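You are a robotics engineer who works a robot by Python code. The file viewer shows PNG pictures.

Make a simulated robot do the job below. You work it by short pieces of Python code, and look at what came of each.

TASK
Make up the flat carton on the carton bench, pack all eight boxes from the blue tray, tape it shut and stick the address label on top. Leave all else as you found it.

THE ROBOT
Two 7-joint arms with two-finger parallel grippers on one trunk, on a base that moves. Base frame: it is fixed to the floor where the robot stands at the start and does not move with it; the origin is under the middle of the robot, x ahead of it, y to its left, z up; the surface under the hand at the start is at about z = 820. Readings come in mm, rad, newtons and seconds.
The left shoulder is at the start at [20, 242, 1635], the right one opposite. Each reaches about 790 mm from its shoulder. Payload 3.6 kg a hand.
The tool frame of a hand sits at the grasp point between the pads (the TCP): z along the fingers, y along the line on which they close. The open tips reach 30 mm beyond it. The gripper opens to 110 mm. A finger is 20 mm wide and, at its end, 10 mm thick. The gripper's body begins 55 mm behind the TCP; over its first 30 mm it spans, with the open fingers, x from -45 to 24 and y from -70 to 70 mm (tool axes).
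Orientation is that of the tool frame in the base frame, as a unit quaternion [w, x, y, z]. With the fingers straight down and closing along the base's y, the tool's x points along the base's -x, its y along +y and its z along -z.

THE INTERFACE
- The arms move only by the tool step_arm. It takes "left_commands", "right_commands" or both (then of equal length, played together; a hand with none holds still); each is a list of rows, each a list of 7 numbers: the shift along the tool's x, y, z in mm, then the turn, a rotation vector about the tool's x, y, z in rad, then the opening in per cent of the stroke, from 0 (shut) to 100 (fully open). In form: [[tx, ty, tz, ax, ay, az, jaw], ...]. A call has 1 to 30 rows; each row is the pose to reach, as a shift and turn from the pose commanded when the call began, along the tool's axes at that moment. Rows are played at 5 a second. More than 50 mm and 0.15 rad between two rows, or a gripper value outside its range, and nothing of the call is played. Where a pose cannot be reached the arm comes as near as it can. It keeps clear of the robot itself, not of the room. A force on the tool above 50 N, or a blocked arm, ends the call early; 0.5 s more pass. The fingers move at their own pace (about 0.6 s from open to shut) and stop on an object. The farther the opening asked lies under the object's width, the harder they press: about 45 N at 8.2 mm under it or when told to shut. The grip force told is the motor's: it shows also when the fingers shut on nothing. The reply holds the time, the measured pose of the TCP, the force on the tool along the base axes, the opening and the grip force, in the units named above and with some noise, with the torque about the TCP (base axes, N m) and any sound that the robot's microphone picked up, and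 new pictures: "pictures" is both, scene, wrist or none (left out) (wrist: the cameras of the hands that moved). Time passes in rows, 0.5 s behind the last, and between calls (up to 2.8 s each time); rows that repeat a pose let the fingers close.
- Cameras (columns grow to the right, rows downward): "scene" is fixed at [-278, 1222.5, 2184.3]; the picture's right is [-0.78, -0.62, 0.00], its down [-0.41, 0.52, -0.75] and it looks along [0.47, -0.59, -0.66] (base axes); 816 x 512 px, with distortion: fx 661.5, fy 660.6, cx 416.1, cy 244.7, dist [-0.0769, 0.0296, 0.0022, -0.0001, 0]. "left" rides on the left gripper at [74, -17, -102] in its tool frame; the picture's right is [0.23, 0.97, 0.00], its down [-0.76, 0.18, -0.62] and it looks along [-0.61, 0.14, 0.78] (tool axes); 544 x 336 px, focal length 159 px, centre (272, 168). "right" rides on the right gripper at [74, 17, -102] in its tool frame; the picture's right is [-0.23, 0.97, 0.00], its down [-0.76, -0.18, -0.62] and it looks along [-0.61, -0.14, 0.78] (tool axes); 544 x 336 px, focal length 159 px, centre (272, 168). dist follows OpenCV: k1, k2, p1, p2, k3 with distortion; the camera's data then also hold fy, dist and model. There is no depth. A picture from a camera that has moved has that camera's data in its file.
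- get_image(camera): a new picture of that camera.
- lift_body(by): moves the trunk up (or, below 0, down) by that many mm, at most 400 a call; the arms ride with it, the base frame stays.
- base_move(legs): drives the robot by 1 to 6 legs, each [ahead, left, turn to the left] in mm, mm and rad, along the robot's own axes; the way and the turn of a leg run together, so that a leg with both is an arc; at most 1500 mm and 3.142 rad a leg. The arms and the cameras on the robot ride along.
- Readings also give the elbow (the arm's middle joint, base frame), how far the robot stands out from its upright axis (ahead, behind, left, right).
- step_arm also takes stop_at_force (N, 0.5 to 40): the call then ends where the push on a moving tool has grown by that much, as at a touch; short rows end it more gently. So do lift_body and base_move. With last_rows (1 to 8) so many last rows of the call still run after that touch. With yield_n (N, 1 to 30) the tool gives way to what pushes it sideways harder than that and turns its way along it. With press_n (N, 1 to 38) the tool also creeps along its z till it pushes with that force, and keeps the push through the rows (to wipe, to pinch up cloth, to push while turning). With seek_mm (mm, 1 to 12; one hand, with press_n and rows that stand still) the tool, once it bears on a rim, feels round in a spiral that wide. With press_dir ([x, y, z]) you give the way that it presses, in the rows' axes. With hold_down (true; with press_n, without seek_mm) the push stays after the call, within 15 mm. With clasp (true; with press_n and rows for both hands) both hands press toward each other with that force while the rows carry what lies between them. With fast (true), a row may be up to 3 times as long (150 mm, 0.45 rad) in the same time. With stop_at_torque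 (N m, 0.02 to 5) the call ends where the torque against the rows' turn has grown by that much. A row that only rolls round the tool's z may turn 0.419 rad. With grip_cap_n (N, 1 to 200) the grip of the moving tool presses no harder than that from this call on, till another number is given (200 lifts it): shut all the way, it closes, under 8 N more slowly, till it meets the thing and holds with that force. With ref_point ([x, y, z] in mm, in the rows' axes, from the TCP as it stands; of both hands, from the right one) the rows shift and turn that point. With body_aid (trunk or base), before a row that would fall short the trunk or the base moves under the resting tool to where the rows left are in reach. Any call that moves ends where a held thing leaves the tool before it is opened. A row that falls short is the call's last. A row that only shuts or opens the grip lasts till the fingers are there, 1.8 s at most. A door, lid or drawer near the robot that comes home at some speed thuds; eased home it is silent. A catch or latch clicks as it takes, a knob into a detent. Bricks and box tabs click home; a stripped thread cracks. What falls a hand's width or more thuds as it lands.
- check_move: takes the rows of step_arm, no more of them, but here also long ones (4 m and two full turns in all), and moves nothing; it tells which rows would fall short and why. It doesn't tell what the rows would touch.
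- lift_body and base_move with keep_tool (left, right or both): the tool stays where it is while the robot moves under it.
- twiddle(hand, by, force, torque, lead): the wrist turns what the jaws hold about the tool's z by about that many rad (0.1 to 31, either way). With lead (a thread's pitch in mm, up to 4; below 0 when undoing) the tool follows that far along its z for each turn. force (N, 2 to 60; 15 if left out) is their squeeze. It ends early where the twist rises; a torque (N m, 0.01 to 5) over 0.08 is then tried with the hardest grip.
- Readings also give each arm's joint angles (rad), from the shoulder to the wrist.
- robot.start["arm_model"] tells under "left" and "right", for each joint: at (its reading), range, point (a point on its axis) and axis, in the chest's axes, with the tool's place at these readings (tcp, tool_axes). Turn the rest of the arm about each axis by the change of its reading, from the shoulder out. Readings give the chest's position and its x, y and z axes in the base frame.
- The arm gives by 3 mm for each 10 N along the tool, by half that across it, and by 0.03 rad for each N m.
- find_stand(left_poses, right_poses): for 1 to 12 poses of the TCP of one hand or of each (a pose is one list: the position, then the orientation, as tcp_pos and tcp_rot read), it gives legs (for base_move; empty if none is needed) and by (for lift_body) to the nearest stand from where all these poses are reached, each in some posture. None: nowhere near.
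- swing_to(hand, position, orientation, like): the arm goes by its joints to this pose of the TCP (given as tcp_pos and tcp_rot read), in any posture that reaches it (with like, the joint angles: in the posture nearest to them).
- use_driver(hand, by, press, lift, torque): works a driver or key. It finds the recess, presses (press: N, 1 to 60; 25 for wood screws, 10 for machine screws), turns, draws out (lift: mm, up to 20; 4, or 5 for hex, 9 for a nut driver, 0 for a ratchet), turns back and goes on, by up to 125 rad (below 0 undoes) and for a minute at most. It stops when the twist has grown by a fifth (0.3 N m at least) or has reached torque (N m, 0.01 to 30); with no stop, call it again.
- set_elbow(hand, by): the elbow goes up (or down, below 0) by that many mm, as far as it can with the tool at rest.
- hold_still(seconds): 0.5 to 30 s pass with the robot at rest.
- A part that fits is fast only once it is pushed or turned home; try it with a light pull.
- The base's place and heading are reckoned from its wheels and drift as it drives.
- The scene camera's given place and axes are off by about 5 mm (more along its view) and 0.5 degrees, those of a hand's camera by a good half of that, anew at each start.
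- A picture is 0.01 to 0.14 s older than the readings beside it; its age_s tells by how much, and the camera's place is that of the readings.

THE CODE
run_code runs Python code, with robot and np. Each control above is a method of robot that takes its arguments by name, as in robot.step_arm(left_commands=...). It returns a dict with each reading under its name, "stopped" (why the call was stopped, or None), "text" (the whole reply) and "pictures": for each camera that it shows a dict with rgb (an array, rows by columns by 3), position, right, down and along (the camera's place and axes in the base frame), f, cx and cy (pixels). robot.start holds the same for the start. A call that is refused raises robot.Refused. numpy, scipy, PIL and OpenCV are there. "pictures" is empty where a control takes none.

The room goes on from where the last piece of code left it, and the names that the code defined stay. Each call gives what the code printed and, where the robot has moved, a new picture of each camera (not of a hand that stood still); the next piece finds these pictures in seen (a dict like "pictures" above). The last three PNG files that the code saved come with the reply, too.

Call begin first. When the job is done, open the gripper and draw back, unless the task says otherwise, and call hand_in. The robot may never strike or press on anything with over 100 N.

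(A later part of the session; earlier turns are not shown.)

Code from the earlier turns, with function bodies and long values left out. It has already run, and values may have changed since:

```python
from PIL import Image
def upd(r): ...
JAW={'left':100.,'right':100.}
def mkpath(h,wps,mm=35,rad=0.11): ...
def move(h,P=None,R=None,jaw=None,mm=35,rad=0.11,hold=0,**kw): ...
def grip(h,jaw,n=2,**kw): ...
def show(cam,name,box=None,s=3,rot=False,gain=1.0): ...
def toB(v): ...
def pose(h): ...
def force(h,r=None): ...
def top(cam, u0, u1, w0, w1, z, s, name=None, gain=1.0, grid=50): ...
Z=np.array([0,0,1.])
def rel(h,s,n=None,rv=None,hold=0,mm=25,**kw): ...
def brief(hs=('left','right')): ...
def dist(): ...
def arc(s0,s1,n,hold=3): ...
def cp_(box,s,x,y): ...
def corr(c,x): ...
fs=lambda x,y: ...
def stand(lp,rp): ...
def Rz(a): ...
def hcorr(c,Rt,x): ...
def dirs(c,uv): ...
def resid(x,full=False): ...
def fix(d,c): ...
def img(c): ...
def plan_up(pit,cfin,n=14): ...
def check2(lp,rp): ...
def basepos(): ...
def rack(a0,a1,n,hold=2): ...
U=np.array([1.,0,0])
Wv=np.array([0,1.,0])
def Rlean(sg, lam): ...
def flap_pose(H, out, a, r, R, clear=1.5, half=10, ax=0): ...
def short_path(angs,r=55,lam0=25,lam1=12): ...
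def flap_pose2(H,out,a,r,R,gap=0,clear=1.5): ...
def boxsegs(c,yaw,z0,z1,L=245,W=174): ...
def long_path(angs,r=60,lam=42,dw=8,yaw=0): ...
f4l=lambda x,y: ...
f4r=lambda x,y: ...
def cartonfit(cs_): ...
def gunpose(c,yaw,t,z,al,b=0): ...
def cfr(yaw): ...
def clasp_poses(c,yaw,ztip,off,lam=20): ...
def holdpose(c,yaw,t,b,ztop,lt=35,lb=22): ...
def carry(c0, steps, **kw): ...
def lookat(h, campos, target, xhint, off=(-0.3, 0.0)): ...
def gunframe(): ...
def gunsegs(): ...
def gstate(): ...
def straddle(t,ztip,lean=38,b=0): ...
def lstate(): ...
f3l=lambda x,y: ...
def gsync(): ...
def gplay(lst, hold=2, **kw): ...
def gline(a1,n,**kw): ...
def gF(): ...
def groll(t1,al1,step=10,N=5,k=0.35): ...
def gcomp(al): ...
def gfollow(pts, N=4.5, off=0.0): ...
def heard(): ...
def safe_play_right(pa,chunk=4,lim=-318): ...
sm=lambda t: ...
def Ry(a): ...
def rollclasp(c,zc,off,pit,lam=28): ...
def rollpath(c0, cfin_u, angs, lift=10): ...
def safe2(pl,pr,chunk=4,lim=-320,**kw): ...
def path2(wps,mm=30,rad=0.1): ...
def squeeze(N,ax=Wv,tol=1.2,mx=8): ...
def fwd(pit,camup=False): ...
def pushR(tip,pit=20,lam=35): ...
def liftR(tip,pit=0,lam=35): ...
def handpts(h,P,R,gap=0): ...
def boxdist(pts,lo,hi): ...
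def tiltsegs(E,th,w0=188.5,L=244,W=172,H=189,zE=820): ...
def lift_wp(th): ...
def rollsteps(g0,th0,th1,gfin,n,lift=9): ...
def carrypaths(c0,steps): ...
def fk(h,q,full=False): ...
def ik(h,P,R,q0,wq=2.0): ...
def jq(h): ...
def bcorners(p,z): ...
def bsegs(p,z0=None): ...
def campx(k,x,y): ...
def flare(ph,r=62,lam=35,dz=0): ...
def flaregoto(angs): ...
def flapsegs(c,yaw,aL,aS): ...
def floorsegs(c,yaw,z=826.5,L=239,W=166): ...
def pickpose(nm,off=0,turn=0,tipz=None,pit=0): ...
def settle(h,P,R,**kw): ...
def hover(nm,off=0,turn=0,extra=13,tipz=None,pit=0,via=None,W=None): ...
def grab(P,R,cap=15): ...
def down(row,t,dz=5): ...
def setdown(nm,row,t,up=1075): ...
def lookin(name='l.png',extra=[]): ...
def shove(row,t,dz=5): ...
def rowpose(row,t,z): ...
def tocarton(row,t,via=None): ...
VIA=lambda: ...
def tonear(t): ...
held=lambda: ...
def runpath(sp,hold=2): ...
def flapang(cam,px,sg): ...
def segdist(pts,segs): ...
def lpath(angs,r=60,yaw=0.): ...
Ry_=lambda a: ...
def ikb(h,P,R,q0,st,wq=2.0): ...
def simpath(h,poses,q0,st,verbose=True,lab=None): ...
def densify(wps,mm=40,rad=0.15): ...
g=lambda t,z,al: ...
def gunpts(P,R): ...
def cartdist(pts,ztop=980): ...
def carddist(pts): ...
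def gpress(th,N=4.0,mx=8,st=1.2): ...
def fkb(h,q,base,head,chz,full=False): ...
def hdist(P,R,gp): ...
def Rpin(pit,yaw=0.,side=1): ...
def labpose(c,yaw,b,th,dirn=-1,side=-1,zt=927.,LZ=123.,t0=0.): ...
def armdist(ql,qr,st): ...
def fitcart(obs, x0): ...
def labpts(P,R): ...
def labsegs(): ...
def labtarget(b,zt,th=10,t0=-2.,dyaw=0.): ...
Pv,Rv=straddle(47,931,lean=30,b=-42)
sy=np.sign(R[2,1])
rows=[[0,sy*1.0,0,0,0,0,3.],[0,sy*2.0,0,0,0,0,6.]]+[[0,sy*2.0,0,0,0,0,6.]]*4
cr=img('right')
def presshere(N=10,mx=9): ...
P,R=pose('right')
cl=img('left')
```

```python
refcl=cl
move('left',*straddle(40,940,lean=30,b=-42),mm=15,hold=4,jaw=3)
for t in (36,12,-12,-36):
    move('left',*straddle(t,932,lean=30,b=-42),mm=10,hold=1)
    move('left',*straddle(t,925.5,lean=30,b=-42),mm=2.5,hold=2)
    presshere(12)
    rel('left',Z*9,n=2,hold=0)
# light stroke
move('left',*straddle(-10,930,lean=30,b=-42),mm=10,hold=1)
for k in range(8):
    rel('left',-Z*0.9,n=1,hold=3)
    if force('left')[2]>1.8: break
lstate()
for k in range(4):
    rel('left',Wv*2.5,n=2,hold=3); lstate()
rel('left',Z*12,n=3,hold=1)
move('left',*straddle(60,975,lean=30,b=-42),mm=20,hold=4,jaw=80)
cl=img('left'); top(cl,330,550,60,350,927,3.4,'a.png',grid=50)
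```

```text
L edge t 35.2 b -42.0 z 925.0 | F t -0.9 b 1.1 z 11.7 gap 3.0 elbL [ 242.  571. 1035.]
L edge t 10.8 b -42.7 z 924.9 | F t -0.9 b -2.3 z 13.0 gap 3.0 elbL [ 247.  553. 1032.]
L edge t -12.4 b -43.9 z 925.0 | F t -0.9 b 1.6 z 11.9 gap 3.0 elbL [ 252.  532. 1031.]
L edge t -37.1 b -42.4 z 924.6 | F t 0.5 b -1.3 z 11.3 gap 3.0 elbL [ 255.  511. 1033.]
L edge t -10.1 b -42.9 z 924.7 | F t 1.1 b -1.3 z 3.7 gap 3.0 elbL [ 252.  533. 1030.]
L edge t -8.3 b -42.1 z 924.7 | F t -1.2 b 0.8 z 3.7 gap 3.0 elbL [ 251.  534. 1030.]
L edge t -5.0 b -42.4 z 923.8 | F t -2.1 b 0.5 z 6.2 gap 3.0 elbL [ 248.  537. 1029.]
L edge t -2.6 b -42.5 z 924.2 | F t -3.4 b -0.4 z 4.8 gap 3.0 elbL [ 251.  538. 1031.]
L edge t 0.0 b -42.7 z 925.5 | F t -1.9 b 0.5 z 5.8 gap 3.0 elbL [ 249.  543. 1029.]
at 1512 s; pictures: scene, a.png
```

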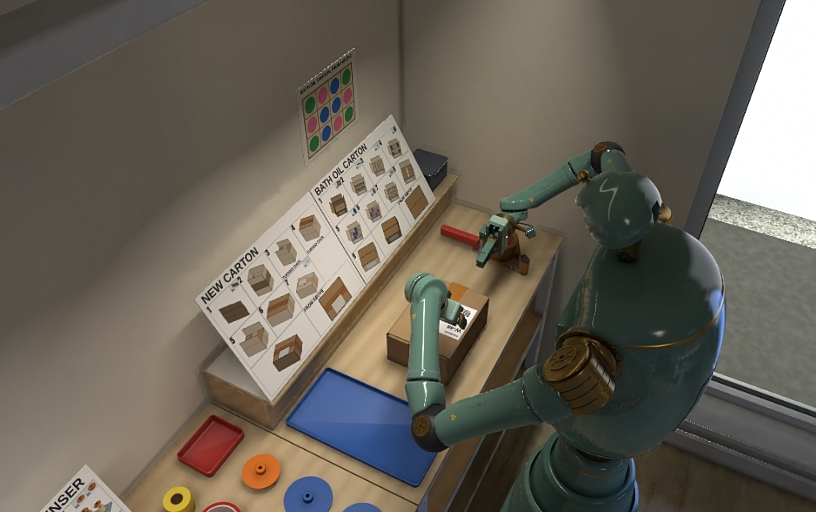

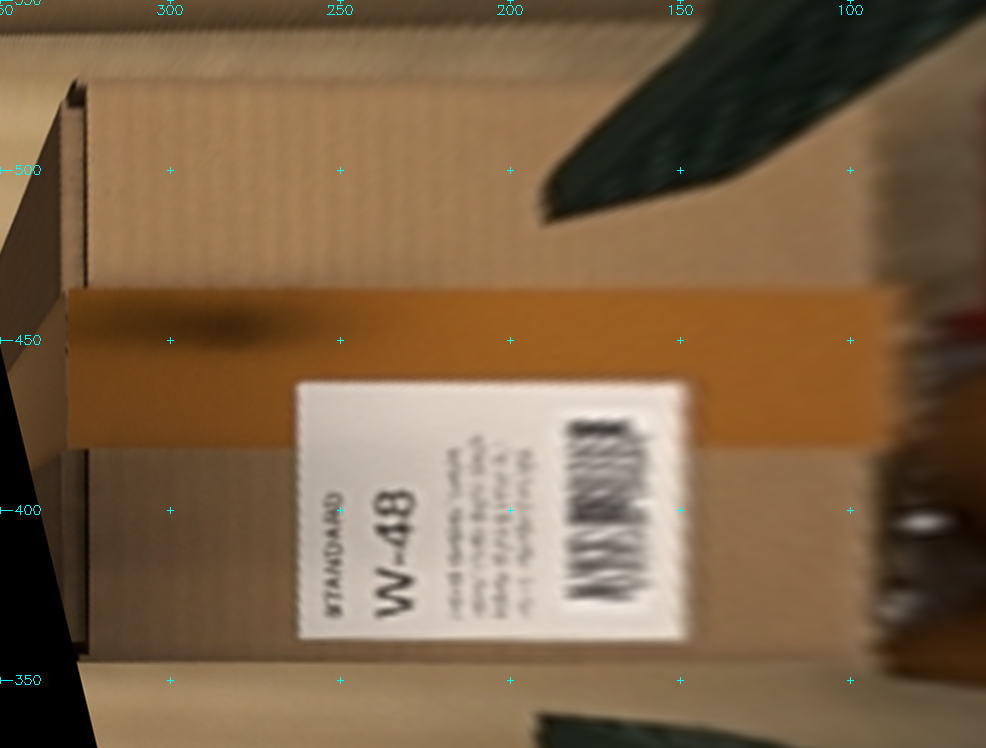

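```python
JAW['left']=100; JAW['right']=100
P,R=pose('left'); move('left',P+Z*70+Wv*90-U*10,R,mm=25,hold=2)
P,R=pose('right'); ok=safe_play_right(mkpath('right',[(P+Z*50+Wv*10,R)],mm=20)+[(P+Z*50+Wv*10,R)]*4)
r=upd(robot.base_move(legs=[[-260,60,0]])); brief(); print(basepos())
r=upd(robot.hold_still(seconds=5))
c=img('scene'); s0=robot.start['pictures']['scene']['rgb']
bx=(160,90,580,512)
Image.fromarray(s0).crop(bx).resize((1008,1013),Image.LANCZOS).save('a.png')
show(c,'b.png',bx,2.4)
show(c,'c.png',(370,255,510,395),7)
```

```text
left [ 118.9  423.8 1076.3] z [ 0.   -0.5  -0.86] x [ 0.01  0.86 -0.5 ] F [-0.4  0.1  0.3] T [-0.01 -0.02 -0.03] gap 109.8 gf 0.0 elb [ -24.  736. 1108.]
right [ 129.5  106.6 1059.9] z [ 0.02  0.98 -0.18] x [-1.    0.02 -0.  ] F [-0.1 -0.2  1.1] T [-0.01  0.    0.  ] gap 109.7 gf 0.1 elb [ -90. -207. 1235.]
    ['stops so far: 2']
(array([-294.2,  314.9]), 0.003, array([-260.,  312., 1246.]))
at 1522 s; pictures: scene, right, left, a.png, b.png, c.png
```

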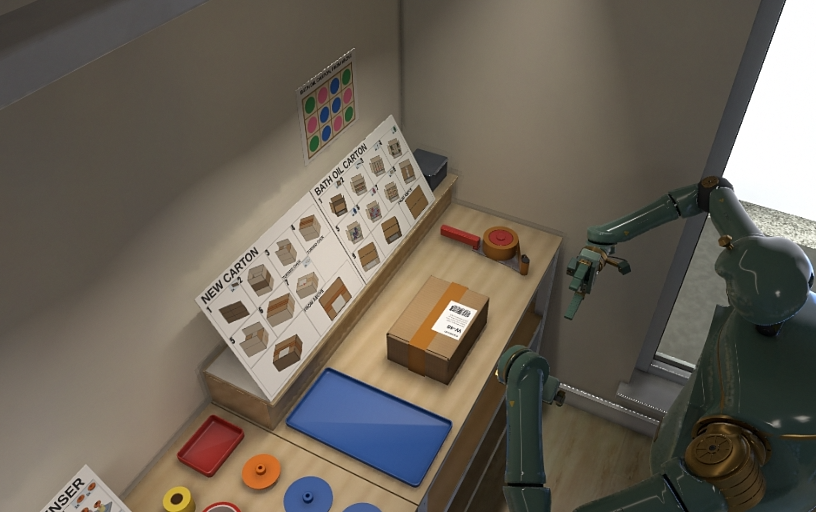

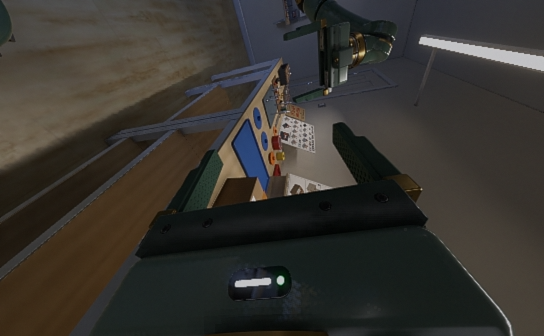

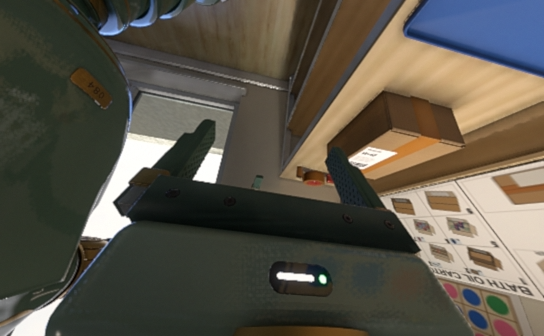

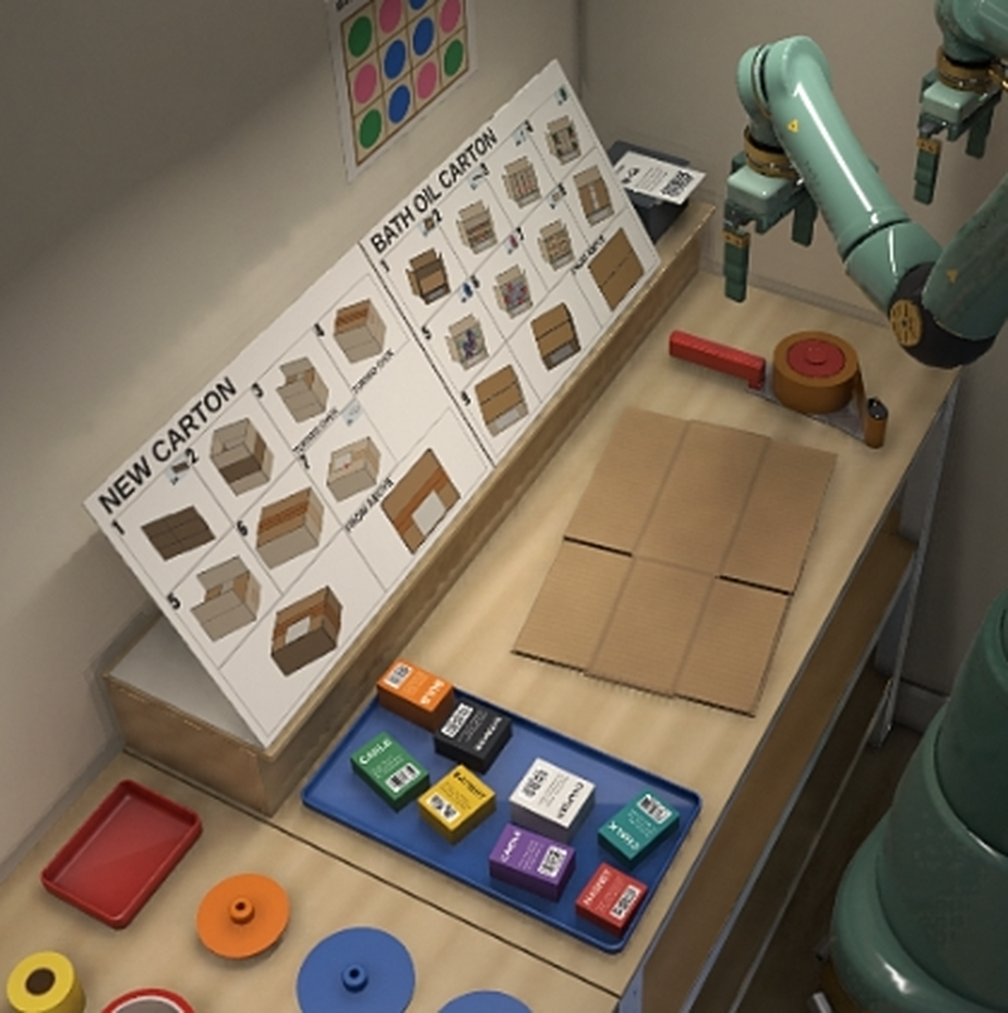

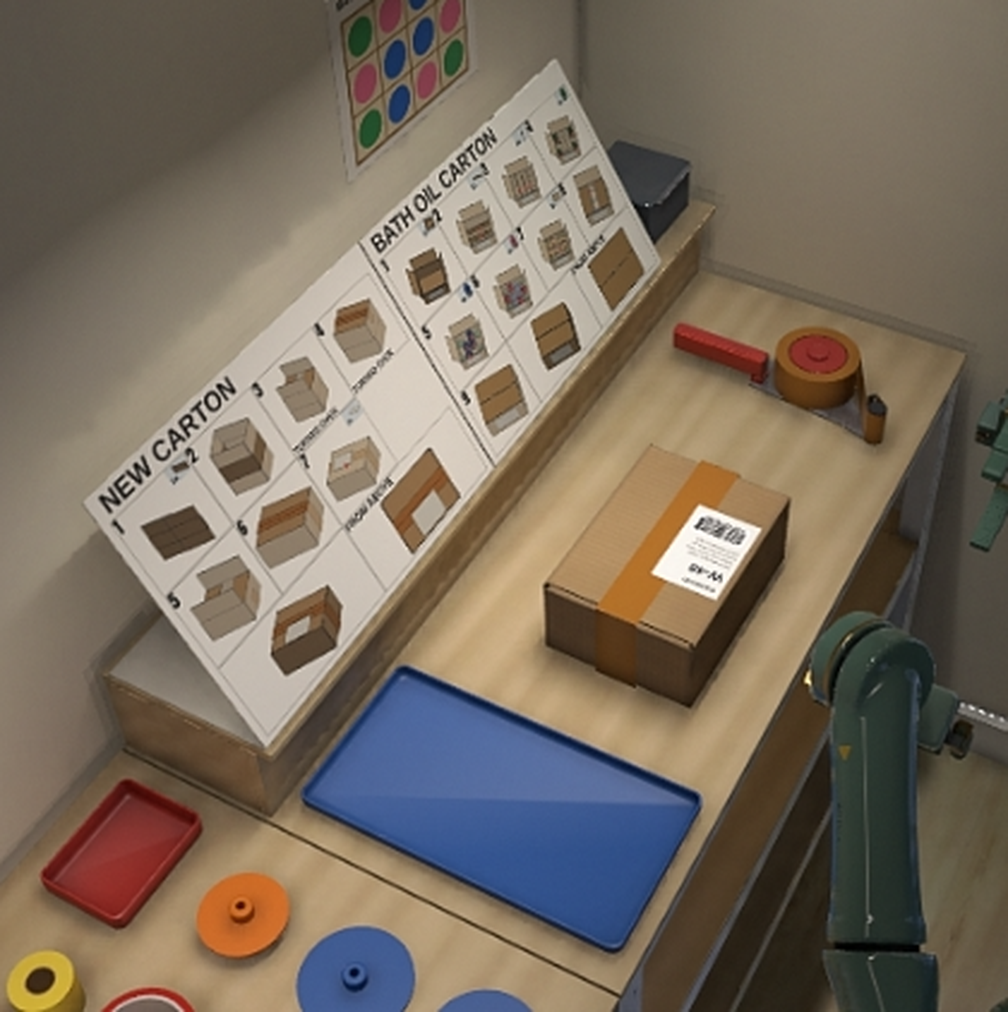

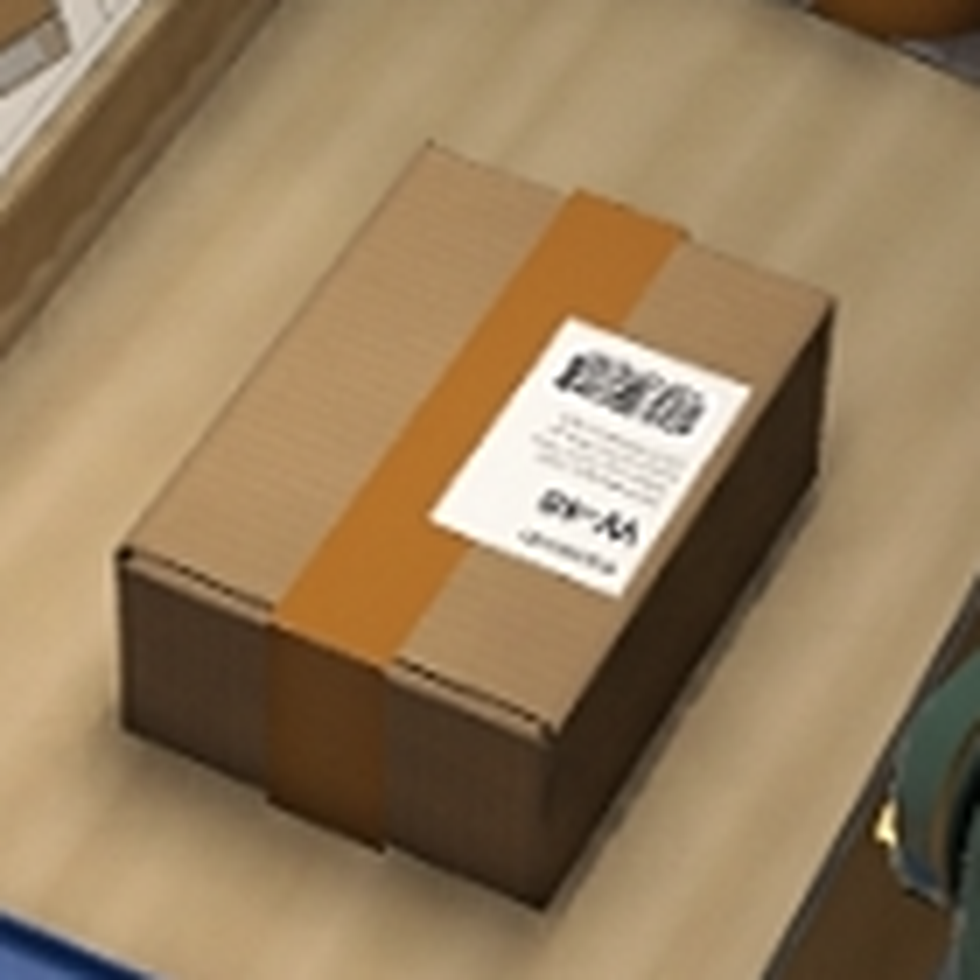

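Request:
hand_in()

```text
Handed in.
```

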